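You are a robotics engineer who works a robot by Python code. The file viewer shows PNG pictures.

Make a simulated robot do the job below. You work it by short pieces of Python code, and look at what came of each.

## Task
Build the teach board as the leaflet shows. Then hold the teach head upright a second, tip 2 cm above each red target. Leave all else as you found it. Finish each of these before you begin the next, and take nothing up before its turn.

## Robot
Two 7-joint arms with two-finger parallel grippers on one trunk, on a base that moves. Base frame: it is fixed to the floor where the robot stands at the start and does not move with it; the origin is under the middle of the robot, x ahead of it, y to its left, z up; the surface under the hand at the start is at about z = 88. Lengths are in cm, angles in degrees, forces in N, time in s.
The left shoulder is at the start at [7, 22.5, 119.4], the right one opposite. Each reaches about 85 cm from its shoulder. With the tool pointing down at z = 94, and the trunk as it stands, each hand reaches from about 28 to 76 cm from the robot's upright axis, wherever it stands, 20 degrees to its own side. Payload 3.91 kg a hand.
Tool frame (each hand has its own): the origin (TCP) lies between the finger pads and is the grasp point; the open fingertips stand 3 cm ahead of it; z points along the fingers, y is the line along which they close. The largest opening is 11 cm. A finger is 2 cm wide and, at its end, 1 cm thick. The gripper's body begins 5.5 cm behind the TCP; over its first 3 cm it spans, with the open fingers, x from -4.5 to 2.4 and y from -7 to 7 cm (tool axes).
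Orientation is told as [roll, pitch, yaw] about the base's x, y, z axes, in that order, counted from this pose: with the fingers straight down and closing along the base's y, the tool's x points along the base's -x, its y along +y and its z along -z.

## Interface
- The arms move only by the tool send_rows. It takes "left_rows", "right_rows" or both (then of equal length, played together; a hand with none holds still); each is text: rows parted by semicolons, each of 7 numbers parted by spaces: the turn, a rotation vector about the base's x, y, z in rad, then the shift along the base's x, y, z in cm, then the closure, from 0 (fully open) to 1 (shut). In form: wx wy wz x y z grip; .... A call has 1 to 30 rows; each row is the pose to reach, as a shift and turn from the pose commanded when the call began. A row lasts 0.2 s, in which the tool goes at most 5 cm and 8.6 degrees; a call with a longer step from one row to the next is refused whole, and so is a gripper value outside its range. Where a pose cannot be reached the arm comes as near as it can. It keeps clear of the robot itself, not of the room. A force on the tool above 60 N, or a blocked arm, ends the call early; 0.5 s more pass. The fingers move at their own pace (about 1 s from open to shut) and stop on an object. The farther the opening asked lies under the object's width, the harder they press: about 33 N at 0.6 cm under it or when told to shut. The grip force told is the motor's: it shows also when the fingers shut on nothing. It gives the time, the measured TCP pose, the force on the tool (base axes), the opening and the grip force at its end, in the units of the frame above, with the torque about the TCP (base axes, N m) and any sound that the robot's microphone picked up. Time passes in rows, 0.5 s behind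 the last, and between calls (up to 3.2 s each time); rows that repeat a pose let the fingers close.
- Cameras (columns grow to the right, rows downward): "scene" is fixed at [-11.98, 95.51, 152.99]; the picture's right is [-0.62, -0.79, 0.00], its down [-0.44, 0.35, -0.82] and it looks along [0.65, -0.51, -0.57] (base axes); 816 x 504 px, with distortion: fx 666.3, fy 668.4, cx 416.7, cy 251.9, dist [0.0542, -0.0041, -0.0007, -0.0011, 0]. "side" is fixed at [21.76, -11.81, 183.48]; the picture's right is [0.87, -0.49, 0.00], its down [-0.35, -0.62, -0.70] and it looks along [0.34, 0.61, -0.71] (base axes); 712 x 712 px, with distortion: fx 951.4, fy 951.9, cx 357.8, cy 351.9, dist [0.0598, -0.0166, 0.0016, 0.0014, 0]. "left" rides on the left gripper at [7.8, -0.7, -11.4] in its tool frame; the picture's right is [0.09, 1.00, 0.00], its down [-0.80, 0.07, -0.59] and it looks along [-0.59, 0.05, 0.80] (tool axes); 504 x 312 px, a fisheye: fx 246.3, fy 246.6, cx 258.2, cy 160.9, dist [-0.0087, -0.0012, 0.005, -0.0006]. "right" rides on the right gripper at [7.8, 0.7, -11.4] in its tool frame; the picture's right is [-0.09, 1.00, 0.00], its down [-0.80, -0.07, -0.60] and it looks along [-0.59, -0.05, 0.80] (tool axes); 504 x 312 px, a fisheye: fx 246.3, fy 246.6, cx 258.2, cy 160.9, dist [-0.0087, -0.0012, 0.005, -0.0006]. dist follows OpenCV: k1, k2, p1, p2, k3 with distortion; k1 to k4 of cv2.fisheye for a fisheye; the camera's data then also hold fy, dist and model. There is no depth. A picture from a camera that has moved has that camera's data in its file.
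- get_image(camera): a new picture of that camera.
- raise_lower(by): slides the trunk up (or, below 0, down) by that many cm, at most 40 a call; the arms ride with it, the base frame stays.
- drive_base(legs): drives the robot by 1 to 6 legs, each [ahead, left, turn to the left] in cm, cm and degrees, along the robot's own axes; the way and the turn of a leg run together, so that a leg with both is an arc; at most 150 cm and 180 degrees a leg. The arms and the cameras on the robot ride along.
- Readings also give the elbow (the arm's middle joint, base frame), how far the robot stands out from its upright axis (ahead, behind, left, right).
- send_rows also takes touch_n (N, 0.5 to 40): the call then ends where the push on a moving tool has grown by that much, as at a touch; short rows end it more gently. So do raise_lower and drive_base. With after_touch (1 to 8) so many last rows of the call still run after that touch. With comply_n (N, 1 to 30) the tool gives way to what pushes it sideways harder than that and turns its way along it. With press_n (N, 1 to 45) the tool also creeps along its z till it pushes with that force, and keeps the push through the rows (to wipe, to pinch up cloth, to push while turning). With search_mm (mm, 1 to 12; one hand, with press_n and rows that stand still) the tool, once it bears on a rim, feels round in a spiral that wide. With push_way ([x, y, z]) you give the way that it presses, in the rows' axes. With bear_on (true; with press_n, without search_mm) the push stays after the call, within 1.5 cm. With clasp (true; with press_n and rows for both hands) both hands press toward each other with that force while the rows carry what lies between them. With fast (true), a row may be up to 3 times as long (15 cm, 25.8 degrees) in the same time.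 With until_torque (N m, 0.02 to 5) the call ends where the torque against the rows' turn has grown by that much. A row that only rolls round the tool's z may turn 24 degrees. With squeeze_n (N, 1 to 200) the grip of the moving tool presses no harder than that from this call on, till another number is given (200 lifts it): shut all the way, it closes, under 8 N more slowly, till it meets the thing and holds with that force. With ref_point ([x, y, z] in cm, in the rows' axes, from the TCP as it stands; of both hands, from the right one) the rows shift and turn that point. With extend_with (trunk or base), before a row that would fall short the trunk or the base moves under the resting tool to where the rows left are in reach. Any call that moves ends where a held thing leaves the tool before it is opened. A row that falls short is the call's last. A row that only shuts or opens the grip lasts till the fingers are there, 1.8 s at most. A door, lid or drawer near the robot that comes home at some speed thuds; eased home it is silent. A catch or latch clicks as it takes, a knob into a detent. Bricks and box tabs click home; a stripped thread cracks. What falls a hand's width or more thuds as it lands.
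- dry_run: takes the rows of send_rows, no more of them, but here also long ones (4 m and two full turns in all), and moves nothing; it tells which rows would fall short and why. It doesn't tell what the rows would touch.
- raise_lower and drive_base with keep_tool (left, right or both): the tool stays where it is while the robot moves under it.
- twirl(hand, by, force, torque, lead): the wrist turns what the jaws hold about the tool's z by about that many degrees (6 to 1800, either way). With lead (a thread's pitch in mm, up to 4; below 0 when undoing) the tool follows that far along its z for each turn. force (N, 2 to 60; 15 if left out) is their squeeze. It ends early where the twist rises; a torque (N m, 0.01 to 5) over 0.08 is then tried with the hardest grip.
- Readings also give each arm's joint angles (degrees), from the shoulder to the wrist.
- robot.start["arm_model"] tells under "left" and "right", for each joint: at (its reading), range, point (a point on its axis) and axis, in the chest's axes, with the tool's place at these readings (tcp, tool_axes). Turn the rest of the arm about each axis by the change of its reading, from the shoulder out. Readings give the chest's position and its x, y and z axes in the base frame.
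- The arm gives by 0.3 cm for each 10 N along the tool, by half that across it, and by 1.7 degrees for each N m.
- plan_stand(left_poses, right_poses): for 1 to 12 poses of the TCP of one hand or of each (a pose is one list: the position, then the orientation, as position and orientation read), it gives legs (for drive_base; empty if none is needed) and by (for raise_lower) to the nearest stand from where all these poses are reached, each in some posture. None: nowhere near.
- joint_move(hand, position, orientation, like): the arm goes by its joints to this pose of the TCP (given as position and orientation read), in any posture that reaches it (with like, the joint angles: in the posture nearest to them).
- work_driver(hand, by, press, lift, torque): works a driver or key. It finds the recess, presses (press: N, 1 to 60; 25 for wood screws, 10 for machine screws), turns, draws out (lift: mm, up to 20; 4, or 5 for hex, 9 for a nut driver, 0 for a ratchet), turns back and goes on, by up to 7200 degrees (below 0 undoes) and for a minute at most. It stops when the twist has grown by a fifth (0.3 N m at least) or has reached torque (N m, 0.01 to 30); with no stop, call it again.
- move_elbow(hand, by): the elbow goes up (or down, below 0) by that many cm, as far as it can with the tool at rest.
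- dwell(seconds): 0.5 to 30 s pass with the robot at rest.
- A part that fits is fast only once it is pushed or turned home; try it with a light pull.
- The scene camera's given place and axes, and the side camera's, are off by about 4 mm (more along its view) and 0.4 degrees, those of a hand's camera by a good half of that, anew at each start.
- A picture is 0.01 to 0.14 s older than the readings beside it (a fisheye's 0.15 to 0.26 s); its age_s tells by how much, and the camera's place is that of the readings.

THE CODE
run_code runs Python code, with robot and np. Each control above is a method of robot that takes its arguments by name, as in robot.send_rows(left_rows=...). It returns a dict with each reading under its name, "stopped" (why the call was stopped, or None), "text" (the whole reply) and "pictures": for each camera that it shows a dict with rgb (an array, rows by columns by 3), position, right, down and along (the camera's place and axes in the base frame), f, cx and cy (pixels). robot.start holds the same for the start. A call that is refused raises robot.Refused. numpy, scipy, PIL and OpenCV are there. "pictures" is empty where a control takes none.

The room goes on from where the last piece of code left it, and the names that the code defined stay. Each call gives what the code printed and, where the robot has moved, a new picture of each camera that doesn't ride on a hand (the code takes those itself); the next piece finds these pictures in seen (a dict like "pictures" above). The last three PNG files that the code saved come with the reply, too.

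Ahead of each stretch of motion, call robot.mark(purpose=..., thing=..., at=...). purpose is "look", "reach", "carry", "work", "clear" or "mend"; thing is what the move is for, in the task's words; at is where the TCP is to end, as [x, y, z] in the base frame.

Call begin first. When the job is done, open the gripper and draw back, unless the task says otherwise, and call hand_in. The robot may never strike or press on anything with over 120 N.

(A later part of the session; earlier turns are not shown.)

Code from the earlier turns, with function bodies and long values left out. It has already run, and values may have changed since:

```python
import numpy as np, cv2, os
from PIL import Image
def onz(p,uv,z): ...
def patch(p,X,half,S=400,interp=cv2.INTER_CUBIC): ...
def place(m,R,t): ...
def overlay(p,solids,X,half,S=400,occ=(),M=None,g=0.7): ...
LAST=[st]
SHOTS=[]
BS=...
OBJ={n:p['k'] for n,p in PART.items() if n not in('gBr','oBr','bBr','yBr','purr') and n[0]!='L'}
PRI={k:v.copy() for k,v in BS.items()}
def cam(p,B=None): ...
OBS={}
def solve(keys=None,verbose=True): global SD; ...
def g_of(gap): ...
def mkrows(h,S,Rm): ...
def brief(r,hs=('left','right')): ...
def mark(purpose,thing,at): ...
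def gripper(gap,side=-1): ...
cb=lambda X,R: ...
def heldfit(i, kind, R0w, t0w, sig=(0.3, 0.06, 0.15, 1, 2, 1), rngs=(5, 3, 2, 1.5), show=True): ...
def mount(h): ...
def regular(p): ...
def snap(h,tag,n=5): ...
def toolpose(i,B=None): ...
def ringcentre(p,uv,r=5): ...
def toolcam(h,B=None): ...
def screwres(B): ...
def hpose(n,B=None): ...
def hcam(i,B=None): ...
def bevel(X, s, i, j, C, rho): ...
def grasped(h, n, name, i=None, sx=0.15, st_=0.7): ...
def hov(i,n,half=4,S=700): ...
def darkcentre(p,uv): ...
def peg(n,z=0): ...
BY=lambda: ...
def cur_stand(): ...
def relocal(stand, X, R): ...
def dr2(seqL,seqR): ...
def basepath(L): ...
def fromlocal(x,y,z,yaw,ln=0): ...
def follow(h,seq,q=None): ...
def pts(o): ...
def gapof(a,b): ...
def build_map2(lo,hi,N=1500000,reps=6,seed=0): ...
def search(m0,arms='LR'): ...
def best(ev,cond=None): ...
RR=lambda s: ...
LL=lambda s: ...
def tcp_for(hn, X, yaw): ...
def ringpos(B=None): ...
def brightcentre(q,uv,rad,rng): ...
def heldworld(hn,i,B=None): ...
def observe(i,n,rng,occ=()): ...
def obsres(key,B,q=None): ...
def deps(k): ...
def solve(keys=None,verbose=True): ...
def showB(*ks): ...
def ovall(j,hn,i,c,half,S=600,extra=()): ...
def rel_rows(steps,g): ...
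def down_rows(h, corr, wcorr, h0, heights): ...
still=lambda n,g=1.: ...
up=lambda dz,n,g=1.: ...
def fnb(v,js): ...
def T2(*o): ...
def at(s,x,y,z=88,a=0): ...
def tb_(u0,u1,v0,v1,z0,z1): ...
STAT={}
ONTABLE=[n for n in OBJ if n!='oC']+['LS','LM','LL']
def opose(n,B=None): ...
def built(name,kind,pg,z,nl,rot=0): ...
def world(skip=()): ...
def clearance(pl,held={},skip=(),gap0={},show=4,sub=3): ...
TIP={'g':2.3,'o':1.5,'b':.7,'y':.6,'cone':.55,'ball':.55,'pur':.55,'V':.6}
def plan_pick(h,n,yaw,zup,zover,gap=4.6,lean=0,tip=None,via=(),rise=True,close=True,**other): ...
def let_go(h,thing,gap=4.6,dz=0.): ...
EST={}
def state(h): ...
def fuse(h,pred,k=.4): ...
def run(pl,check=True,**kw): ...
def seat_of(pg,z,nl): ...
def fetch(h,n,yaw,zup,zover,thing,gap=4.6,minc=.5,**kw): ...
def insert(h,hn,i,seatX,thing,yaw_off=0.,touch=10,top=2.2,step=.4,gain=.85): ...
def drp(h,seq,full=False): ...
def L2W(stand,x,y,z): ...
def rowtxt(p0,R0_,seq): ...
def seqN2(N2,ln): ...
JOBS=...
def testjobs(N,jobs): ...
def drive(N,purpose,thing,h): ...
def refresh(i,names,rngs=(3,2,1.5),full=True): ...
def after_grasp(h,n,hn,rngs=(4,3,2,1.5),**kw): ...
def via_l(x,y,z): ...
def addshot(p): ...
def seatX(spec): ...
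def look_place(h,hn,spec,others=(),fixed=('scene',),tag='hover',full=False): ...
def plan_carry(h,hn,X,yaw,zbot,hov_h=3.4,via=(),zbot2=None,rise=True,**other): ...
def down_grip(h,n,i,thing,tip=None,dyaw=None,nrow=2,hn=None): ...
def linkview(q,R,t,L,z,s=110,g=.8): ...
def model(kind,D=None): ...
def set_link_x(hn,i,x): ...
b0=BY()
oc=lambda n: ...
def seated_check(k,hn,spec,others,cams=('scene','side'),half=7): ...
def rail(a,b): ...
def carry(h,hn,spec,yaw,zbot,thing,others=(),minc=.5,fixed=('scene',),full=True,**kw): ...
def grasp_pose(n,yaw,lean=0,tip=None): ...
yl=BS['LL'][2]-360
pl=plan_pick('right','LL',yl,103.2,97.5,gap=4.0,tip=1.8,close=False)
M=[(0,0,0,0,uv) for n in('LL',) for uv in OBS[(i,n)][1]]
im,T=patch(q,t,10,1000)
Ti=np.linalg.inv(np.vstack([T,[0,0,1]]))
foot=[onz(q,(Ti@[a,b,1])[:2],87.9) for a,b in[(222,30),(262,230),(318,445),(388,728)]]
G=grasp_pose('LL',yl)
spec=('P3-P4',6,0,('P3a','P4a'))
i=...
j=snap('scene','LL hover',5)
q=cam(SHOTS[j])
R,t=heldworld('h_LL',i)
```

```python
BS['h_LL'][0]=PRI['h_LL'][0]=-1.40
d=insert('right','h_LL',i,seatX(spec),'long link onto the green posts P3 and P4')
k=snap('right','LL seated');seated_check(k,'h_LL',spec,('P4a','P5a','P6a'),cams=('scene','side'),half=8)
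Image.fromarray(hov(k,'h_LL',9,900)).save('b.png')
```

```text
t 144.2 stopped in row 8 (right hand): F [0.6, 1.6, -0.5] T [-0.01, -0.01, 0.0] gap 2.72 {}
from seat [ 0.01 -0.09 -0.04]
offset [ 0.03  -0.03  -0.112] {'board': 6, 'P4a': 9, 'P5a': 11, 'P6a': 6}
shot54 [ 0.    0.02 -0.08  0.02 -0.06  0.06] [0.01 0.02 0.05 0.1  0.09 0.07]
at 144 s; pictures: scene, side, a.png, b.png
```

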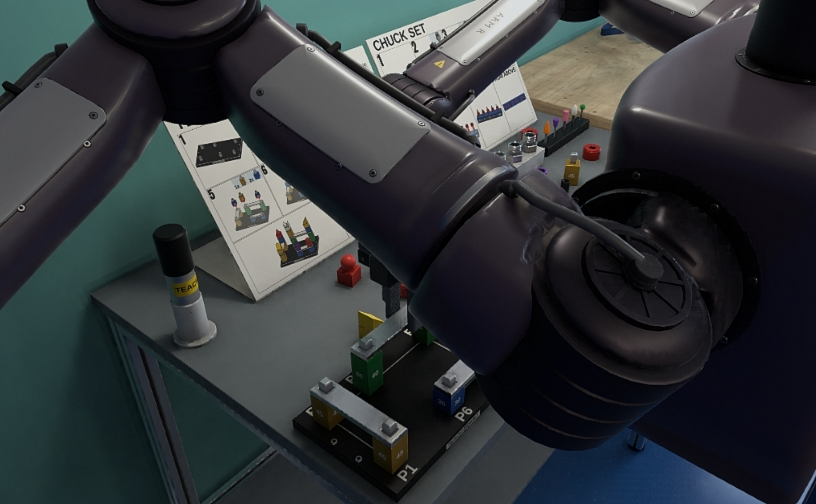

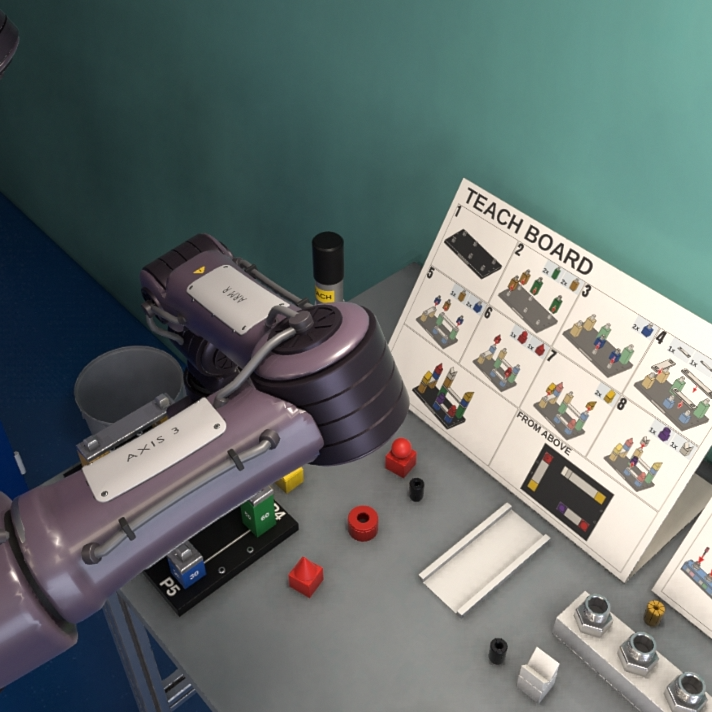

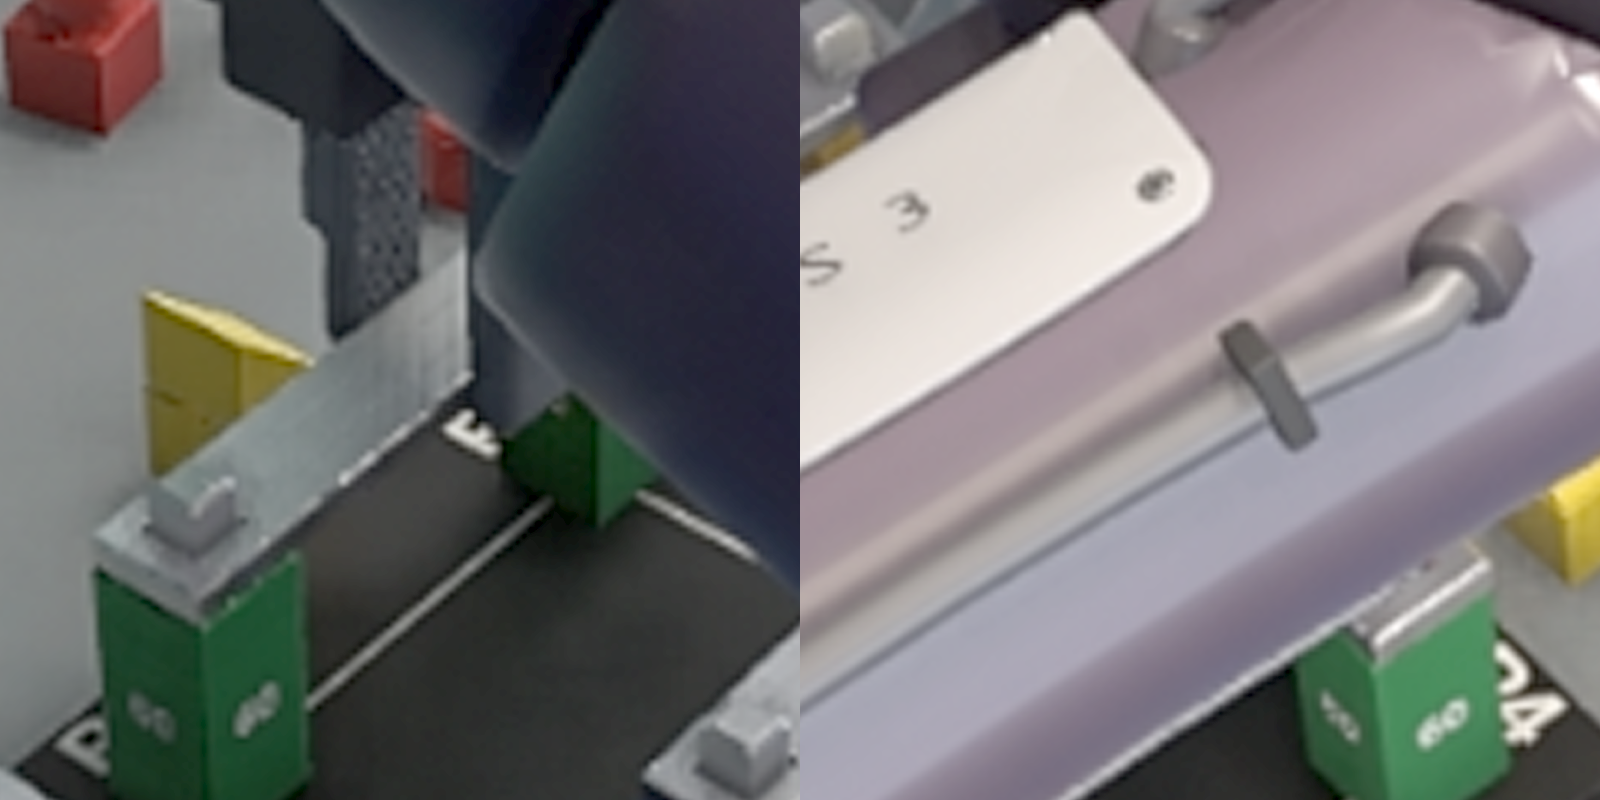

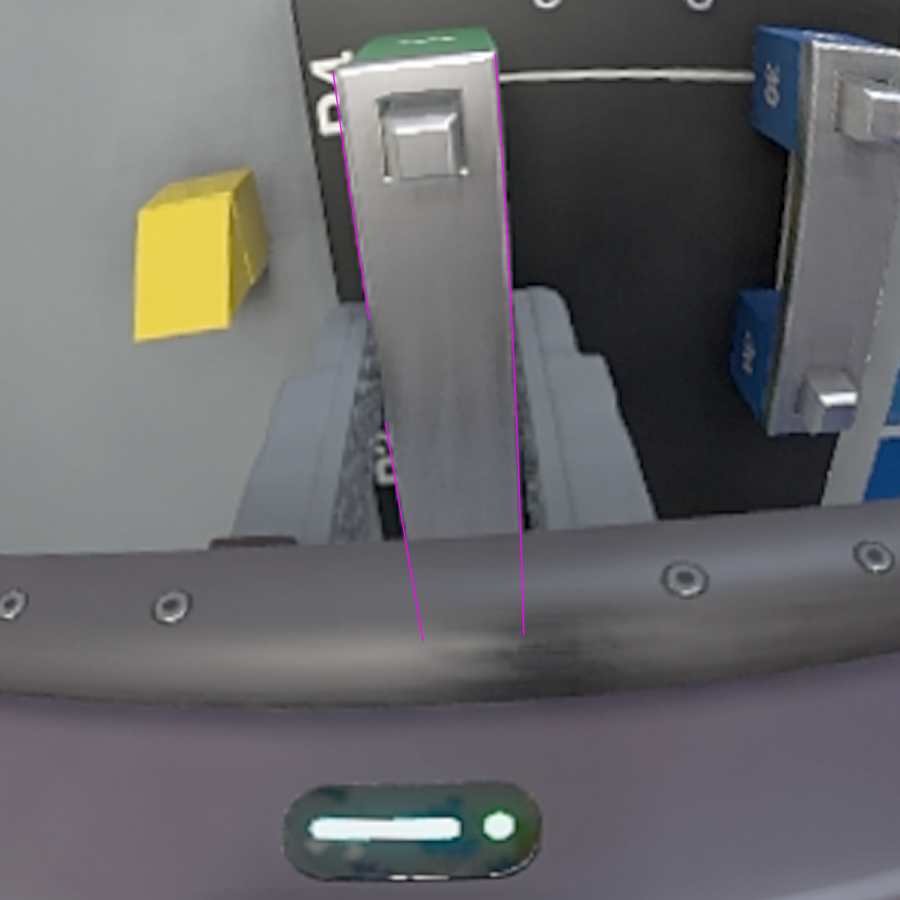

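```python
let_go('right','long link on P3 and P4',4.4)
built('LLb','L12','P3-P4',6,0,90)
print(ONTABLE,[ (n,np.round(BS[n],2).tolist(),np.round(SD.get(n,[0]),2).tolist()) for n in ONTABLE])
print(JOBS)
pl=plan_pick('right','bA',BS['bA'][2]-270,102.8,98.5,gap=4.6);c=clearance(dict(pl,S={k:v[:-1] for k,v in pl['S'].items()}),show=7);print(pl['n'],robot.dry_run(**pl['rows'])['text'][:300])
```

```text
t 144.9 stopped: None {'left_mean force': [-0.15, -0.13, 0.09], 'right_mean force': [-0.16, 0.31, 0.34], "right joints allow a turn about the tool's z of": [90.0, -280.0]}
  right [42.02, 55.02, 98.25] [0.4, 0.5, 102.4] F [-0.3, -0.9, -0.6] T [0.01, 0.0, -0.05] gap 4.41 0.0 q [104, 12, -114, 102, -68, 9, 87]
['yA', 'cone', 'ball', 'oB', 'bA', 'bB', 'yB', 'pur', 'V'] [('yA', [49.03, 55.46, 103.45], [0.03, 0.03, 0.78]), ('cone', [44.49, 41.57, -61.62], [0.03, 0.03, 0.83]), ('ball', [62.43, 50.54, 26.05], [0.03, 0.03, 0.99]), ('oB', [61.87, -2.44, 39.5], [0.05, 0.04, 0.89]), ('bA', [54.2, 14.17, 72.51], [0.04, 0.04, 2.05]), ('bB', [52.7, 3.76, 57.62], [0.04, 0.04, 1.59]), ('yB', [46.38, 19.45, 199.79], [0.03, 0.04, 1.39]), ('pur', [63.77, 4.91, 39.66], [0.05, 0.04, 1.42]), ('V', [59.85, 19.24, 19.09], [0.04, 0.03, 0.54])]
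[('LS', -185.1, 91.1, 'P5-P6', 3, 0, np.float64(-257.52603022300747), 3.0), ('LM', -255.7, 91.9, 'P1-P2', 4.5, 0, np.float64(-167.52603022300747), 3), ('LL', -260.2, 91.9, 'P3-P4', 6, 0, np.float64(-257.52603022300747), 3), ('oB', -230.9, 92.5, 'P3', 6, 1, np.float64(-257.52603022300747), 4.5), ('bA', -198.1, 91.7, 'P2', 4.5, 1, np.float64(-167.52603022300747), 3.7), ('bB', -213, 91.7, 'P4', 6, 1, np.float64(-167.52603022300747), 3.7), ('cone', -151.2, 91.5, 'P2', 7.5, 1, np.float64(-167.52603022300747), 3.5), ('ball', -153, 91.5, 'P5', 3, 1, np.float64(-167.52603022300747), 3.5), ('yA', -76.3, 91.6, 'P1', 4.5, 1, np.float64(-167.52603022300747), 3.6), ('yB', -159.5, 91.6, 'P4', 9, 1, np.float64(-77.52603022300747), 3.6), ('pur', -139.5, 91.5, 'P6', 3, 1, np.float64(-167.52603022300747), 3.5), ('V', -250.6, 91.6, 'P3', 10.5, 1, np.float64(-167.52603022300747), 3.6)]
clearance [('table', (0.59, 16.0)), ('LLb', (0.79, 1.0)), ('bA', (0.9, 16.0)), ('collet3', (1.28, 15.0)), ('V', (1.71, 16.0)), ('P4a', (1.85, 2.3)), ('yA', (2.41, 0.0))]
17 every row is in reach
at 145 s; pictures: scene, side
```

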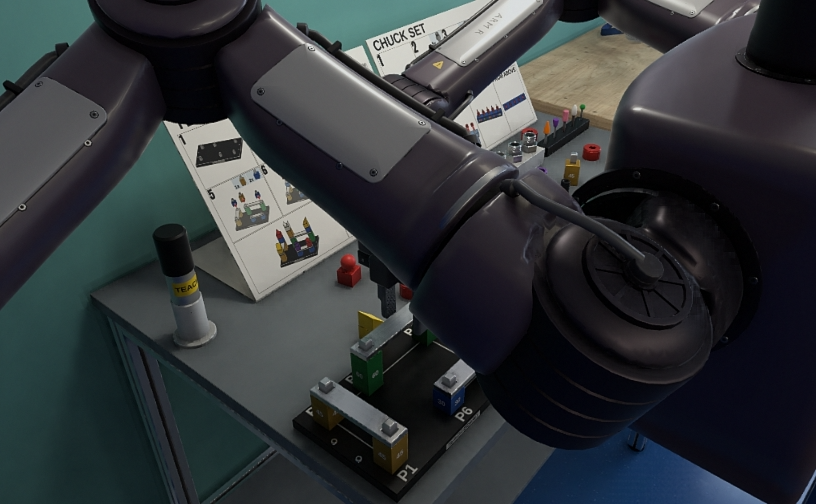

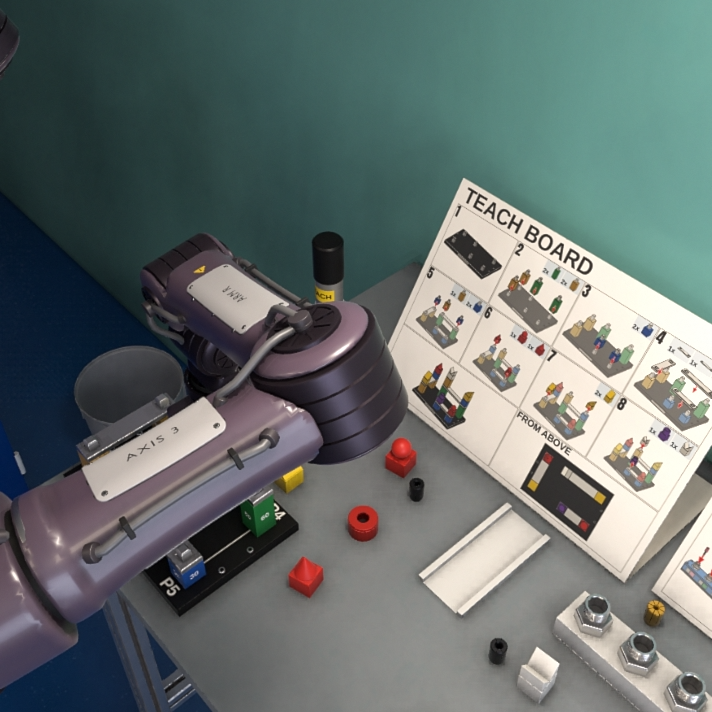

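```python
i=fetch('right','bA',BS['bA'][2]-270,102.8,98.5,'blue post 30 for P2',gap=4.6)
```

```text
clearance [('table', (0.59, 16.0)), ('LLb', (0.79, 1.0)), ('bA', (0.9, 16.0)), ('collet3', (1.28, 15.0))]
  off [ 0.06 -0.01  0.02]
t 150.0 stopped: None {"right joints allow a turn about the tool's z of": [220.0, -130.0]}
  right [54.26, 14.16, 91.61] [-0.4, -0.1, 162.5] F [-0.1, 0.0, 0.0] T [0.04, -0.03, 0.01] gap 2.69 33.0 q [98, 67, -122, 88, -64, 4, -41]
h_bA start [-0.04  3.75  0.16  0.    0.  ] y was 0.03 rot 270
h_bA [-0.11  3.75  0.26  0.   -0.02] [0.03 0.05 0.24 0.01 0.19]
at 150 s; pictures: scene, side, b.png
```

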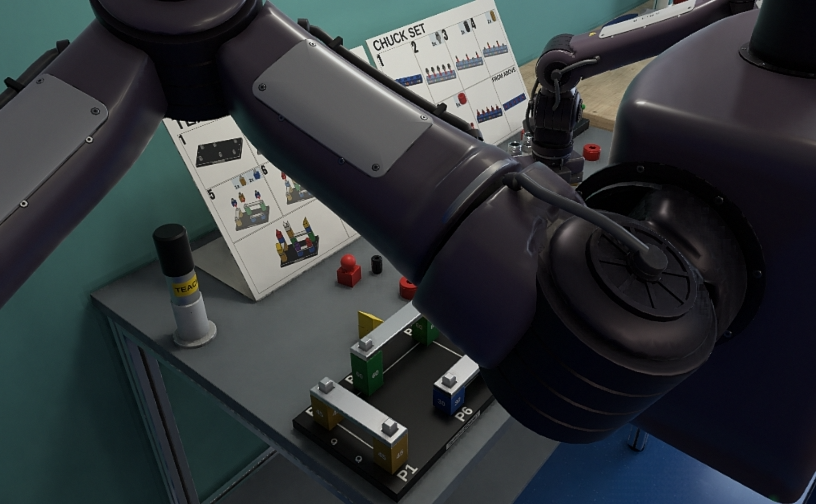

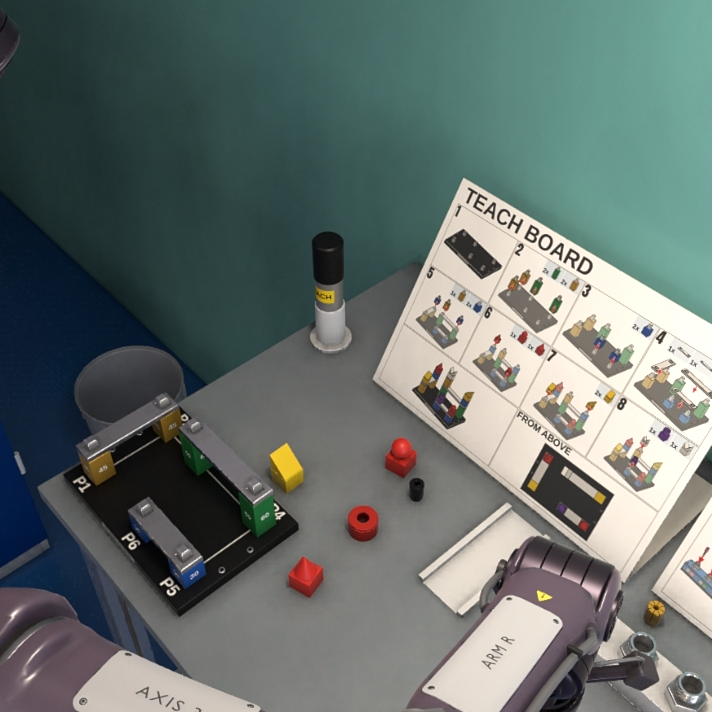

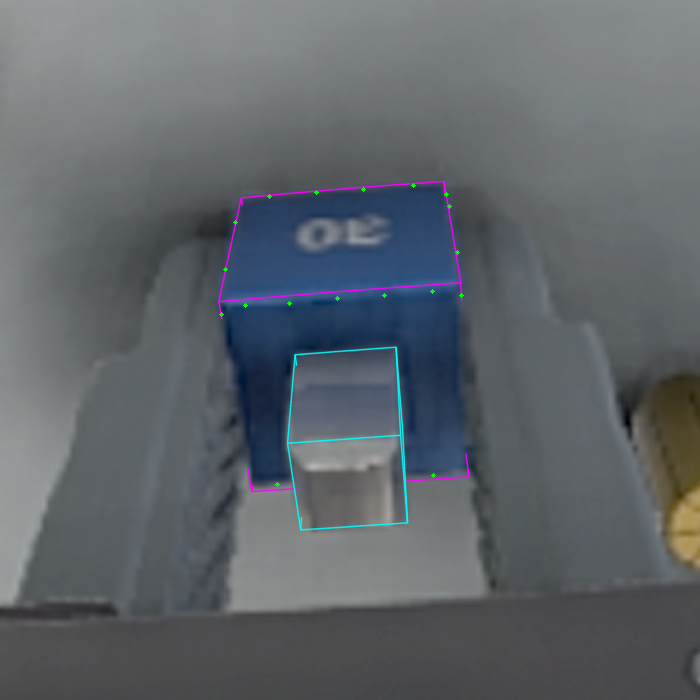

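```python
spec=('P2',4.5,1,('P2a',))
i=carry('right','h_bA',spec,b0-180,99.0,'blue post 30 onto P2',others=('P1a','P2a','P3a','P4a'),fixed=('scene',),hov_h=2.6)
```

```text
clearance [('table', (-0.13, 0.0)), ('P2a', (1.6, 19.0)), ('V', (1.76, 0.0)), ('collet3', (1.98, 0.0)), ('P4a', (2.3, 11.7)), ('P3a', (2.47, 14.7)), ('LMb', (2.6, 19.0))]
  off [ 0.03 -0.11 -0.16]
t 154.9 stopped: None {"right joints allow a turn about the tool's z of": [180.0, -90.0]}
  right [38.93, 69.02, 100.86] [0.1, -0.1, -167.8] F [-0.6, 0.2, 0.0] T [0.03, 0.02, 0.0] gap 2.69 32.7 q [105, -13, -110, 79, -70, 19, 2]
rms 0.64 1847 screws 0.53
offset [0.041, 0.08, 2.484] yaw -0.25 tilt [-0.21  0.08] {'board': 11, 'h_bA': 18, 'P1a': 1, 'P2a': 6, 'P3a': 18, 'P4a': 13}
h_bA [-0.08  3.7   0.32  0.   -0.02] [0.03 0.04 0.22 0.01 0.19]
shot58 [-0.05  0.16 -0.01  0.01 -0.    0.05] [0.03 0.03 0.04 0.08 0.09 0.06]
P1a [-0.   -0.05 -0.31 -0.01] [0.02 0.01 0.54 0.02]
P2a [-0.01  0.01  0.01  0.  ] [0.01 0.01 0.41 0.02]
P3a [ 0.05  0.03  0.16 -0.01] [0.01 0.01 0.29 0.01]
P4a [ 0.01  0.04  0.36 -0.02] [0.01 0.01 0.24 0.02]
at 155 s; pictures: scene, side, a.png
```

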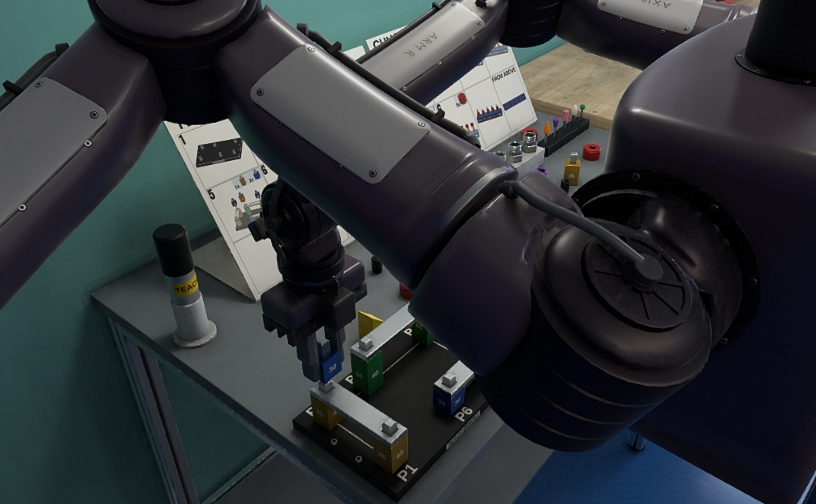

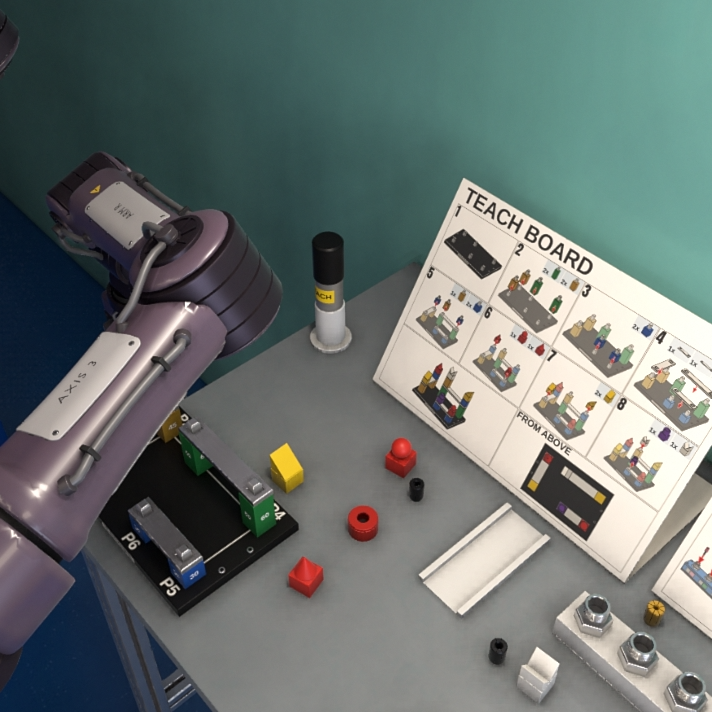

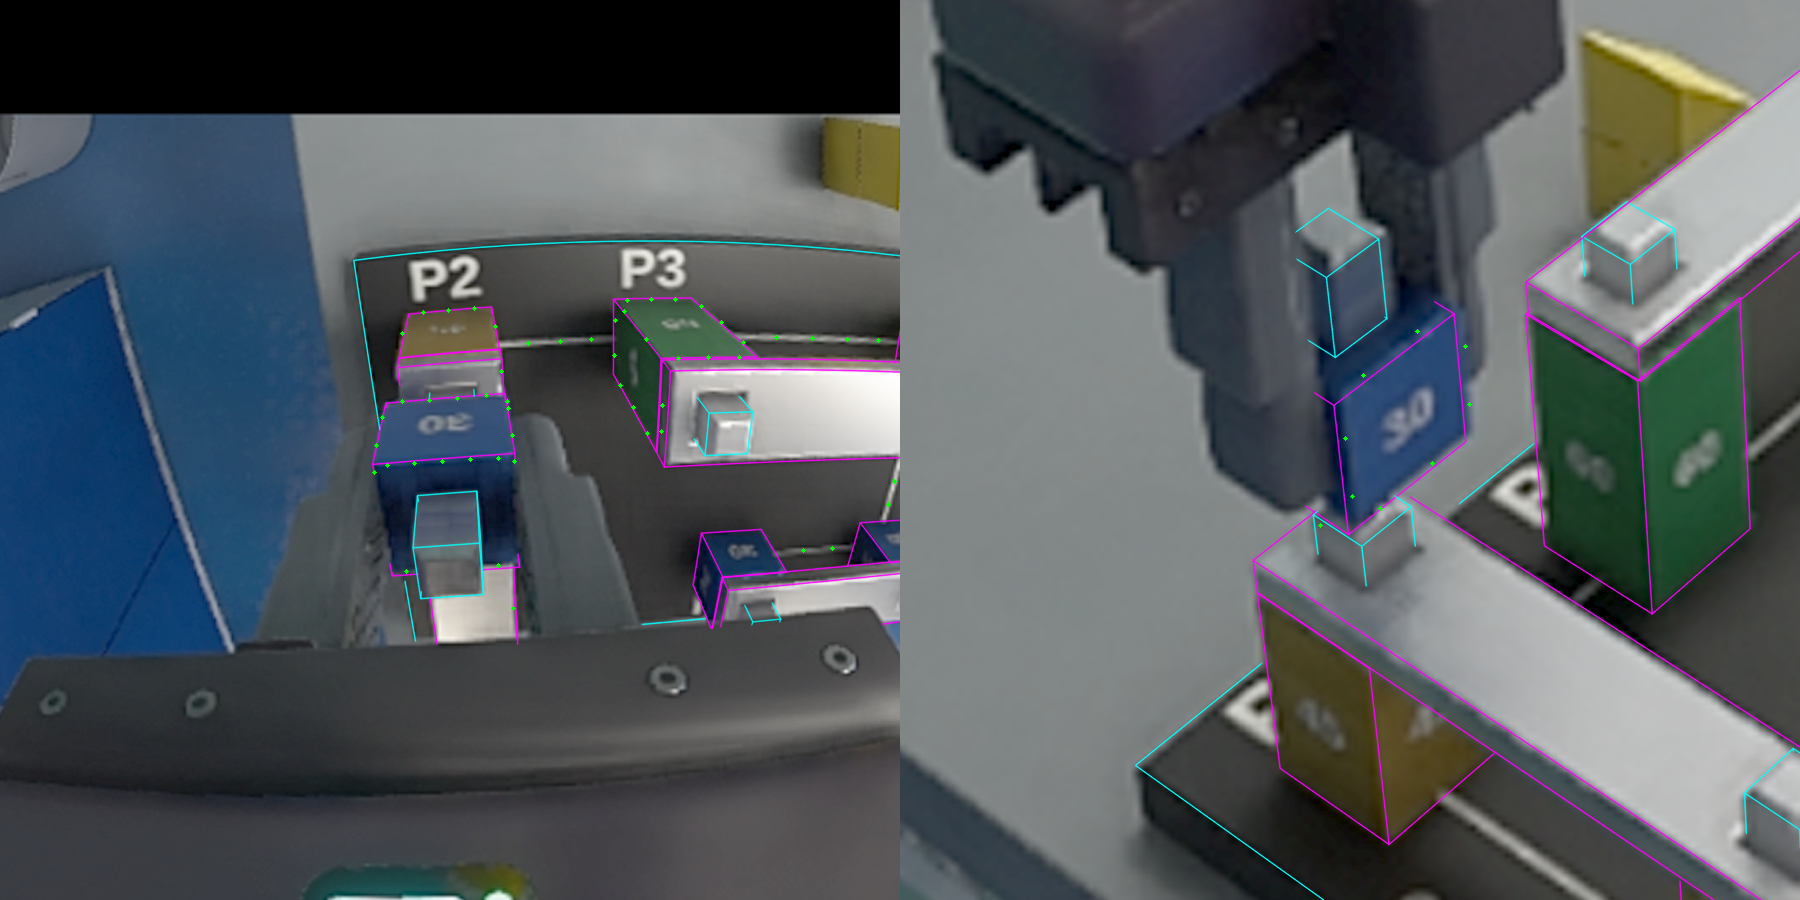

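```python
d=insert('right','h_bA',i,seatX(spec),'blue post 30 onto P2',top=1.4)
if abs(d[2])<.2:
    built('P2b','b','P2',4.5,1); let_go('right','blue post 30 on P2',4.6)
    pl=plan_pick('right','bB',BS['bB'][2]-270,104.5,98.5,gap=4.4,tip=1.0);c=clearance(dict(pl,S={k:v[:-1] for k,v in pl['S'].items()}),show=7);print(pl['n'],robot.dry_run(**pl['rows'])['text'][:300])
    pl=plan_pick('right','oB',BS['oB'][2]-270,104.5,100,gap=4.4);c=clearance(dict(pl,S={k:v[:-1] for k,v in pl['S'].items()}),show=7);print(pl['n'],robot.dry_run(**pl['rows'])['text'][:300])
```

```text
t 157.2 stopped in row 7 (right hand): F [-0.3, 1.8, 0.3] T [0.07, 0.0, 0.0] gap 2.69 {}
from seat [ 0.05 -0.03  0.01]
t 158.7 stopped: None {'left_mean force': [-0.31, 0.06, 0.18], 'right_mean force': [0.06, 0.89, 0.2], "right joints allow a turn about the tool's z of": [180.0, -80.0]}
  right [38.81, 68.96, 98.32] [0.1, -0.5, -167.3] F [-0.4, 0.1, -0.1] T [0.0, 0.01, 0.03] gap 4.59 0.1 q [102, -14, -112, 78, -68, 17, 1]
clearance [('bB', (0.8, 20.0)), ('table', (0.89, 22.0)), ('LMb', (0.89, 0.0)), ('P2b', (0.89, 1.7)), ('P2a', (1.49, 0.0)), ('LLb', (1.9, 0.0)), ('P4a', (2.14, 8.3))]
23 every row is in reach
clearance [('oB', (0.8, 24.0)), ('LMb', (0.89, 0.0)), ('P2b', (0.89, 1.7)), ('table', (1.39, 24.0)), ('P2a', (1.49, 0.0)), ('LLb', (1.9, 0.0)), ('pur', (2.05, 22.0))]
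25 every row is in reach
at 159 s; pictures: scene, side
```

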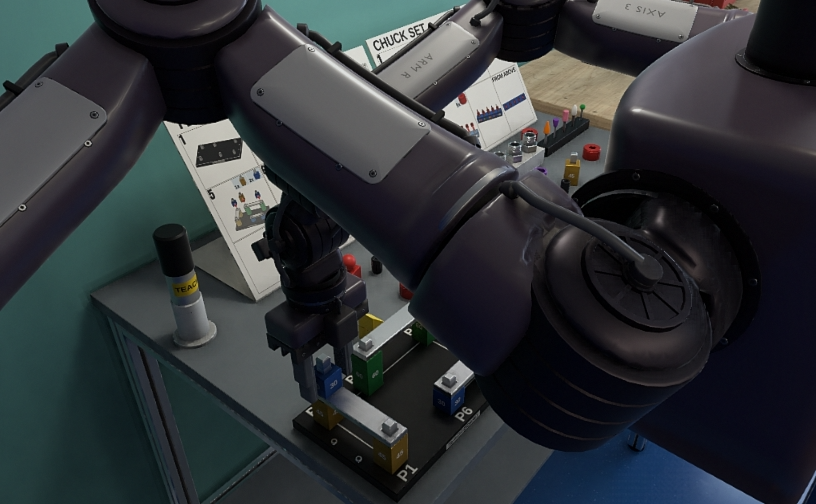

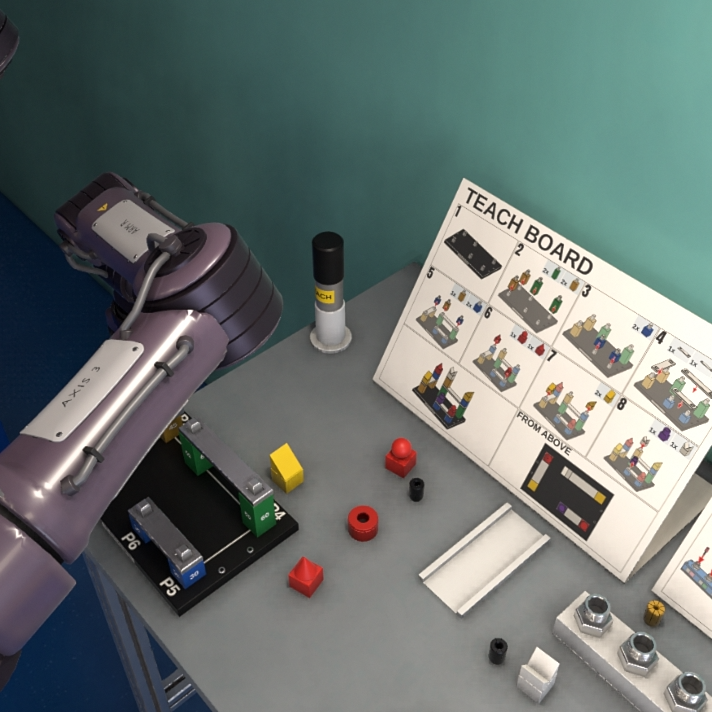

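```python
def hover_pick(h,n,yaw,zup,zover,thing,tiph,gap=4.6,others=(),**kw):
    pl=plan_pick(h,n,yaw,zup,zover,gap=gap,tip=tiph,close=False,**kw);c=clearance(pl,show=5)
    assert min(v[0] for k,v in c.items() if k!='table')>.5
    mark('reach',thing,grasp_pose(n,yaw));run(pl)
    i=snap(h,n+' hover');refresh(i,[n]+list(others));showB(n,'shot%d'%i,*others);EST[h]=toolpose(i)[0]
    R,t=opose(n);M=[(0,0,0,0,uv) for m in(n,)+tuple(others) if (i,m) in OBS for uv in OBS[(i,m)][1]]
    Image.fromarray(overlay(cam(SHOTS[i]),[s for m in(n,)+tuple(others) for s in place(model(OBJ[m]),*opose(m))],t,10,900,M=M,g=.7)).save('a.png');return i
i=hover_pick('right','oB',BS['oB'][2]-270,104.8,100.5,'ochre post 45 for P3',5.3,others=('pur','bB'))
```

```text
clearance [('LMb', (0.89, 0.0)), ('P2b', (0.89, 1.7)), ('oB', (0.9, 23.0)), ('P2a', (1.49, 0.0)), ('LLb', (1.9, 0.0))]
  off [-0.11 -0.06  0.12]
t 164.4 stopped: None {"right joints allow a turn about the tool's z of": [230.0, -140.0]}
  right [61.76, -2.51, 96.31] [0.0, 0.1, 129.4] F [0.2, -0.2, 0.3] T [-0.01, 0.0, -0.03] gap 4.59 0.1 q [98, 54, -132, 40, -68, 30, -38]
rms 0.64 1876 screws 0.53
oB [61.86 -2.41 40.29] [0.04 0.04 0.5 ]
shot60 [ 0.01 -0.15  0.   -0.09 -0.03  0.02] [0.04 0.04 0.05 0.09 0.09 0.09]
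pur [63.78  4.94 40.5 ] [0.04 0.04 1.23]
bB [52.7   3.78 58.13] [0.04 0.04 1.33]
at 164 s; pictures: scene, side, a.png
```

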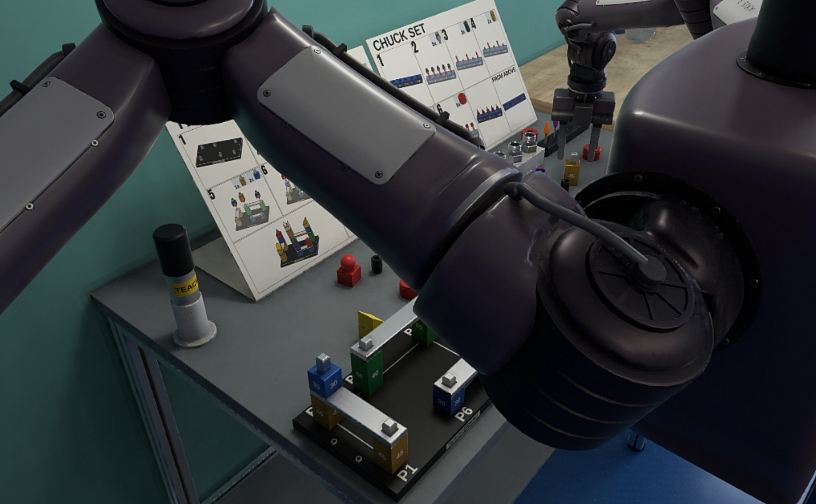

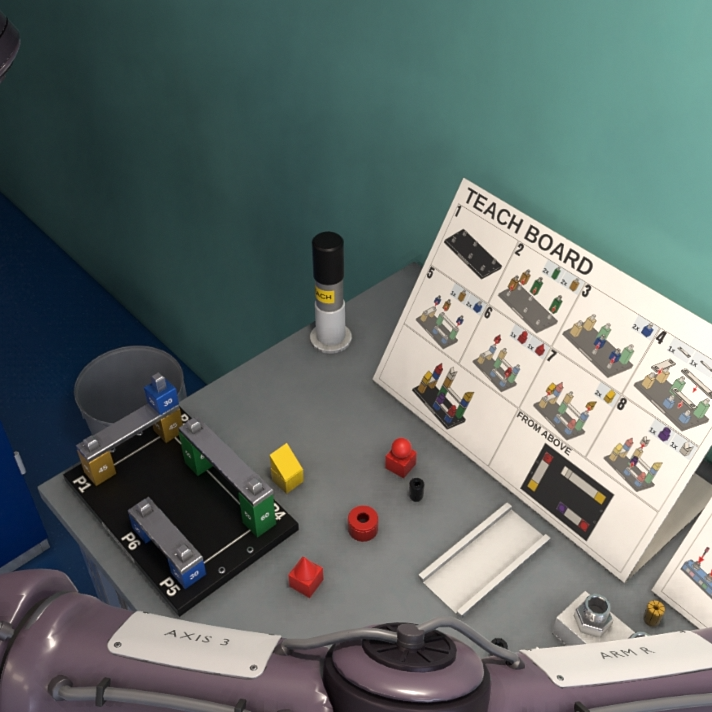

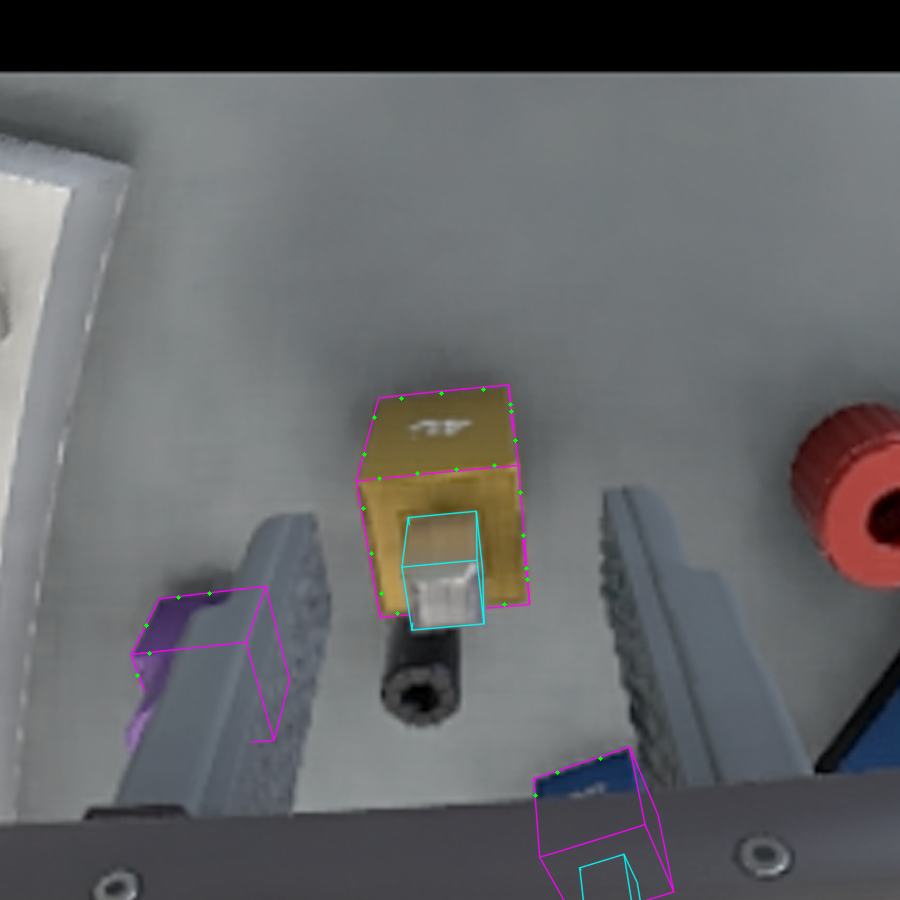

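```python
i=down_grip('right','oB',i,'ochre post 45 for P3',nrow=3)
assert abs(LAST[0]['right_finger_gap']-2.7)<.15
spec=('P3',6,1,('P3a',))
i=carry('right','h_oB',spec,b0-270,96.5,'ochre post 45 onto P3',others=('P3a','P4a','P5a','P6a'),fixed=('scene',),hov_h=2.6,zbot2=100.5)
```

```text
move [ 0.09  0.39 -3.86] turn 0.81
t 166.4 stopped: None {"right joints allow a turn about the tool's z of": [240.0, -140.0]}
  right [61.85, -2.14, 92.38] [0.1, 0.0, 130.4] F [-0.4, 0.2, 0.7] T [0.03, -0.03, 0.01] gap 2.74 32.5 q [92, 53, -130, 39, -63, 30, -37]
h_oB start [0.23 4.49 0.02 0.   0.  ] y was 0.18 rot 270
h_oB [ 0.2   4.49  0.01  0.   -0.03] [0.02 0.05 0.22 0.01 0.19]
clearance [('table', (-0.11, 0.0)), ('P3a', (1.6, 21.0)), ('pur', (1.84, 0.0)), ('V', (2.02, 8.0)), ('collet2', (2.44, 2.3)), ('chucks', (2.58, 0.0)), ('LLb', (2.6, 21.0))]
  off [0.05 0.08 0.01]
t 171.7 stopped: None {"right joints allow a turn about the tool's z of": [80.0, -190.0]}
  right [40.34, 62.55, 103.28] [0.0, 0.3, 102.4] F [-0.5, 0.8, -1.6] T [0.04, 0.0, -0.01] gap 2.74 32.6 q [110, 0, -110, 93, -69, 18, 92]
rms 0.64 1933 screws 0.52
offset [-0.065, 0.131, 2.777] yaw -0.05 tilt [0.01 0.23] {'board': 1, 'h_oB': 18, 'P3a': 1, 'P6a': 5}
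h_oB [ 0.24  4.37  0.17  0.   -0.04] [0.03 0.04 0.19 0.01 0.19]
shot62 [-0.15  0.1   0.05  0.12  0.01 -0.05] [0.04 0.04 0.05 0.09 0.09 0.1 ]
P3a [ 0.05  0.03  0.17 -0.  ] [0.01 0.01 0.29 0.01]
P4a [ 0.01  0.04  0.36 -0.02] [0.01 0.01 0.24 0.02]
P5a [-0.04 -0.01 -0.2  -0.  ] [0.01 0.01 0.38 0.02]
P6a [-0.02 -0.04 -0.89  0.01] [0.02 0.02 0.91 0.02]
at 172 s; pictures: scene, side, b.png, a.png
```

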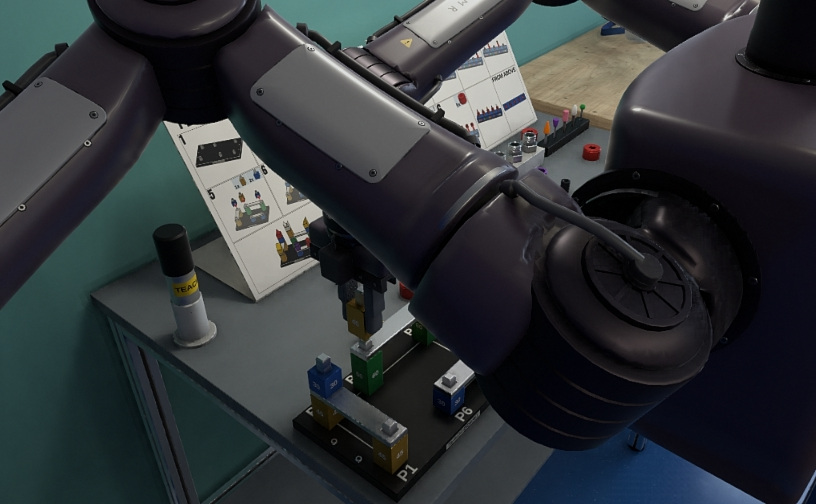

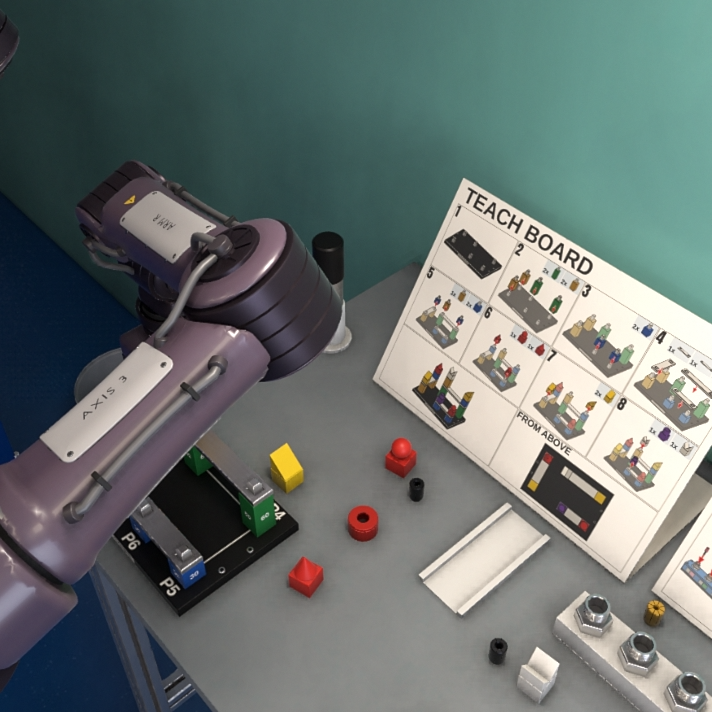

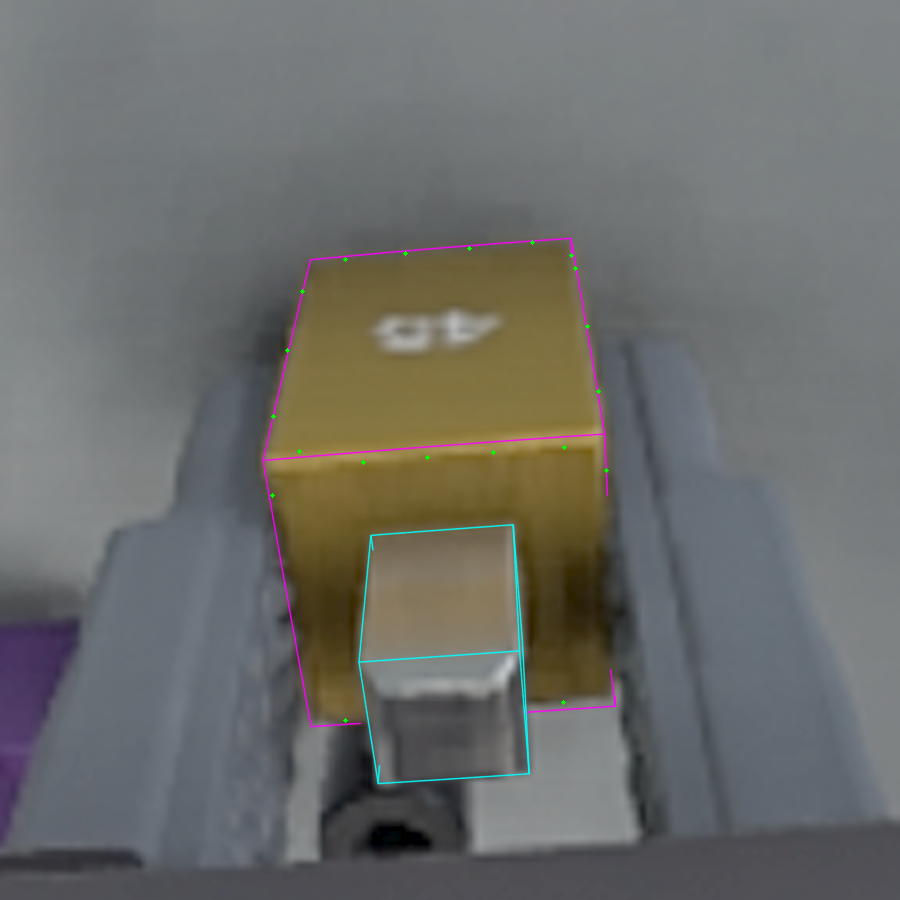

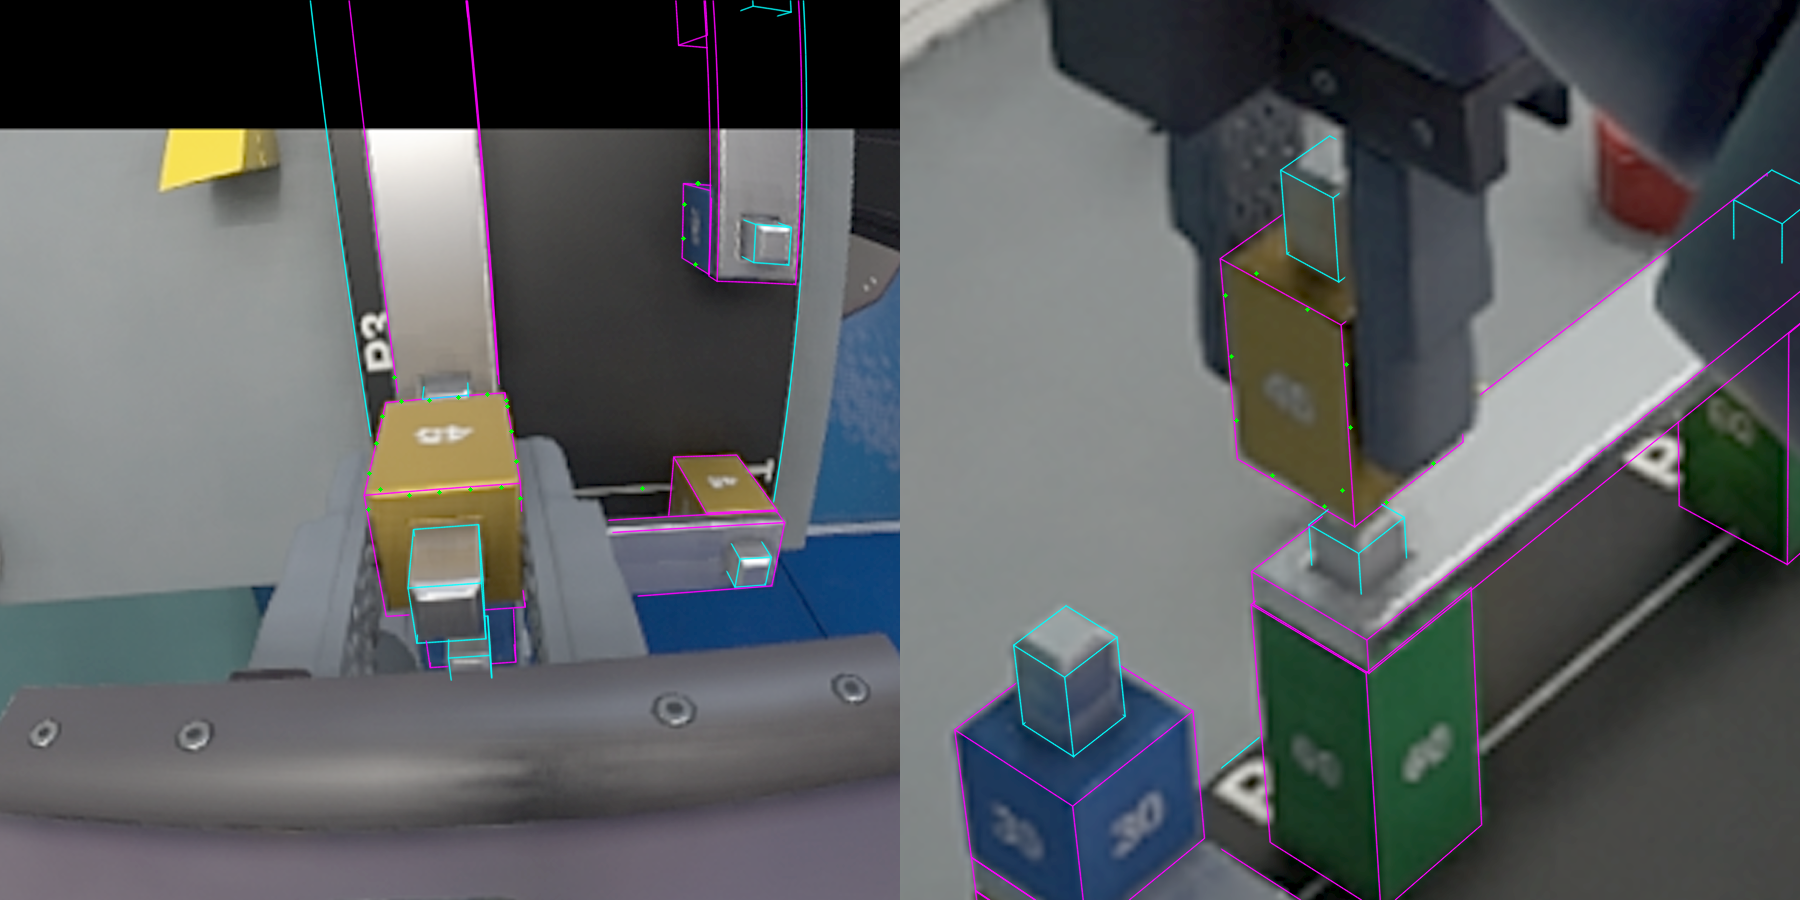

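```python
for key in [key for key in OBS if key[0] in(i,i+1)]:OBS.pop(key)
i=look_place('right','h_oB',spec,('P1a','P6a','LLb','LSb','P2b'),fixed=('scene',),full=True)
R,t=heldworld('h_oB',i);assert np.abs((t-seatX(spec))[:2]).max()<.3
d=insert('right','h_oB',i,seatX(spec),'ochre post 45 onto P3',top=1.4)
if abs(d[2])<.2:
    built('P3b','o','P3',6,1); let_go('right','ochre post 45 on P3',4.6)
```

```text
rms 0.65 1979 screws 0.52
offset [-0.063, 0.145, 2.801] yaw -0.07 tilt [-0.04  0.34] {'board': 1, 'h_oB': 18, 'P1a': 10, 'P6a': 5, 'LLb': 25, 'LSb': 13}
h_oB [ 0.25  4.36  0.25  0.   -0.01] [0.02 0.04 0.18 0.01 0.19]
shot64 [-0.15  0.12  0.06  0.11 -0.04 -0.1 ] [0.03 0.04 0.04 0.09 0.09 0.09]
P1a [-0.   -0.05 -0.29 -0.  ] [0.02 0.01 0.52 0.02]
P6a [-0.02 -0.03 -0.77  0.01] [0.02 0.02 0.9  0.02]
LLb [ 0.03 -0.   -0.27 -0.01] [0.02 0.04 0.24 0.02]
LSb [-0.01 -0.07 -0.   -0.  ] [0.03 0.03 0.5  0.02]
P2b [-0.  0. -0. -0.] [0.04 0.04 1.5  0.02]
t 173.9 stopped in row 7 (right hand): F [-1.7, 0.0, 1.1] T [0.0, 0.06, 0.03] gap 2.74 {}
from seat [0.17 0.02 0.29]
at 174 s; pictures: scene, side, a.png
```

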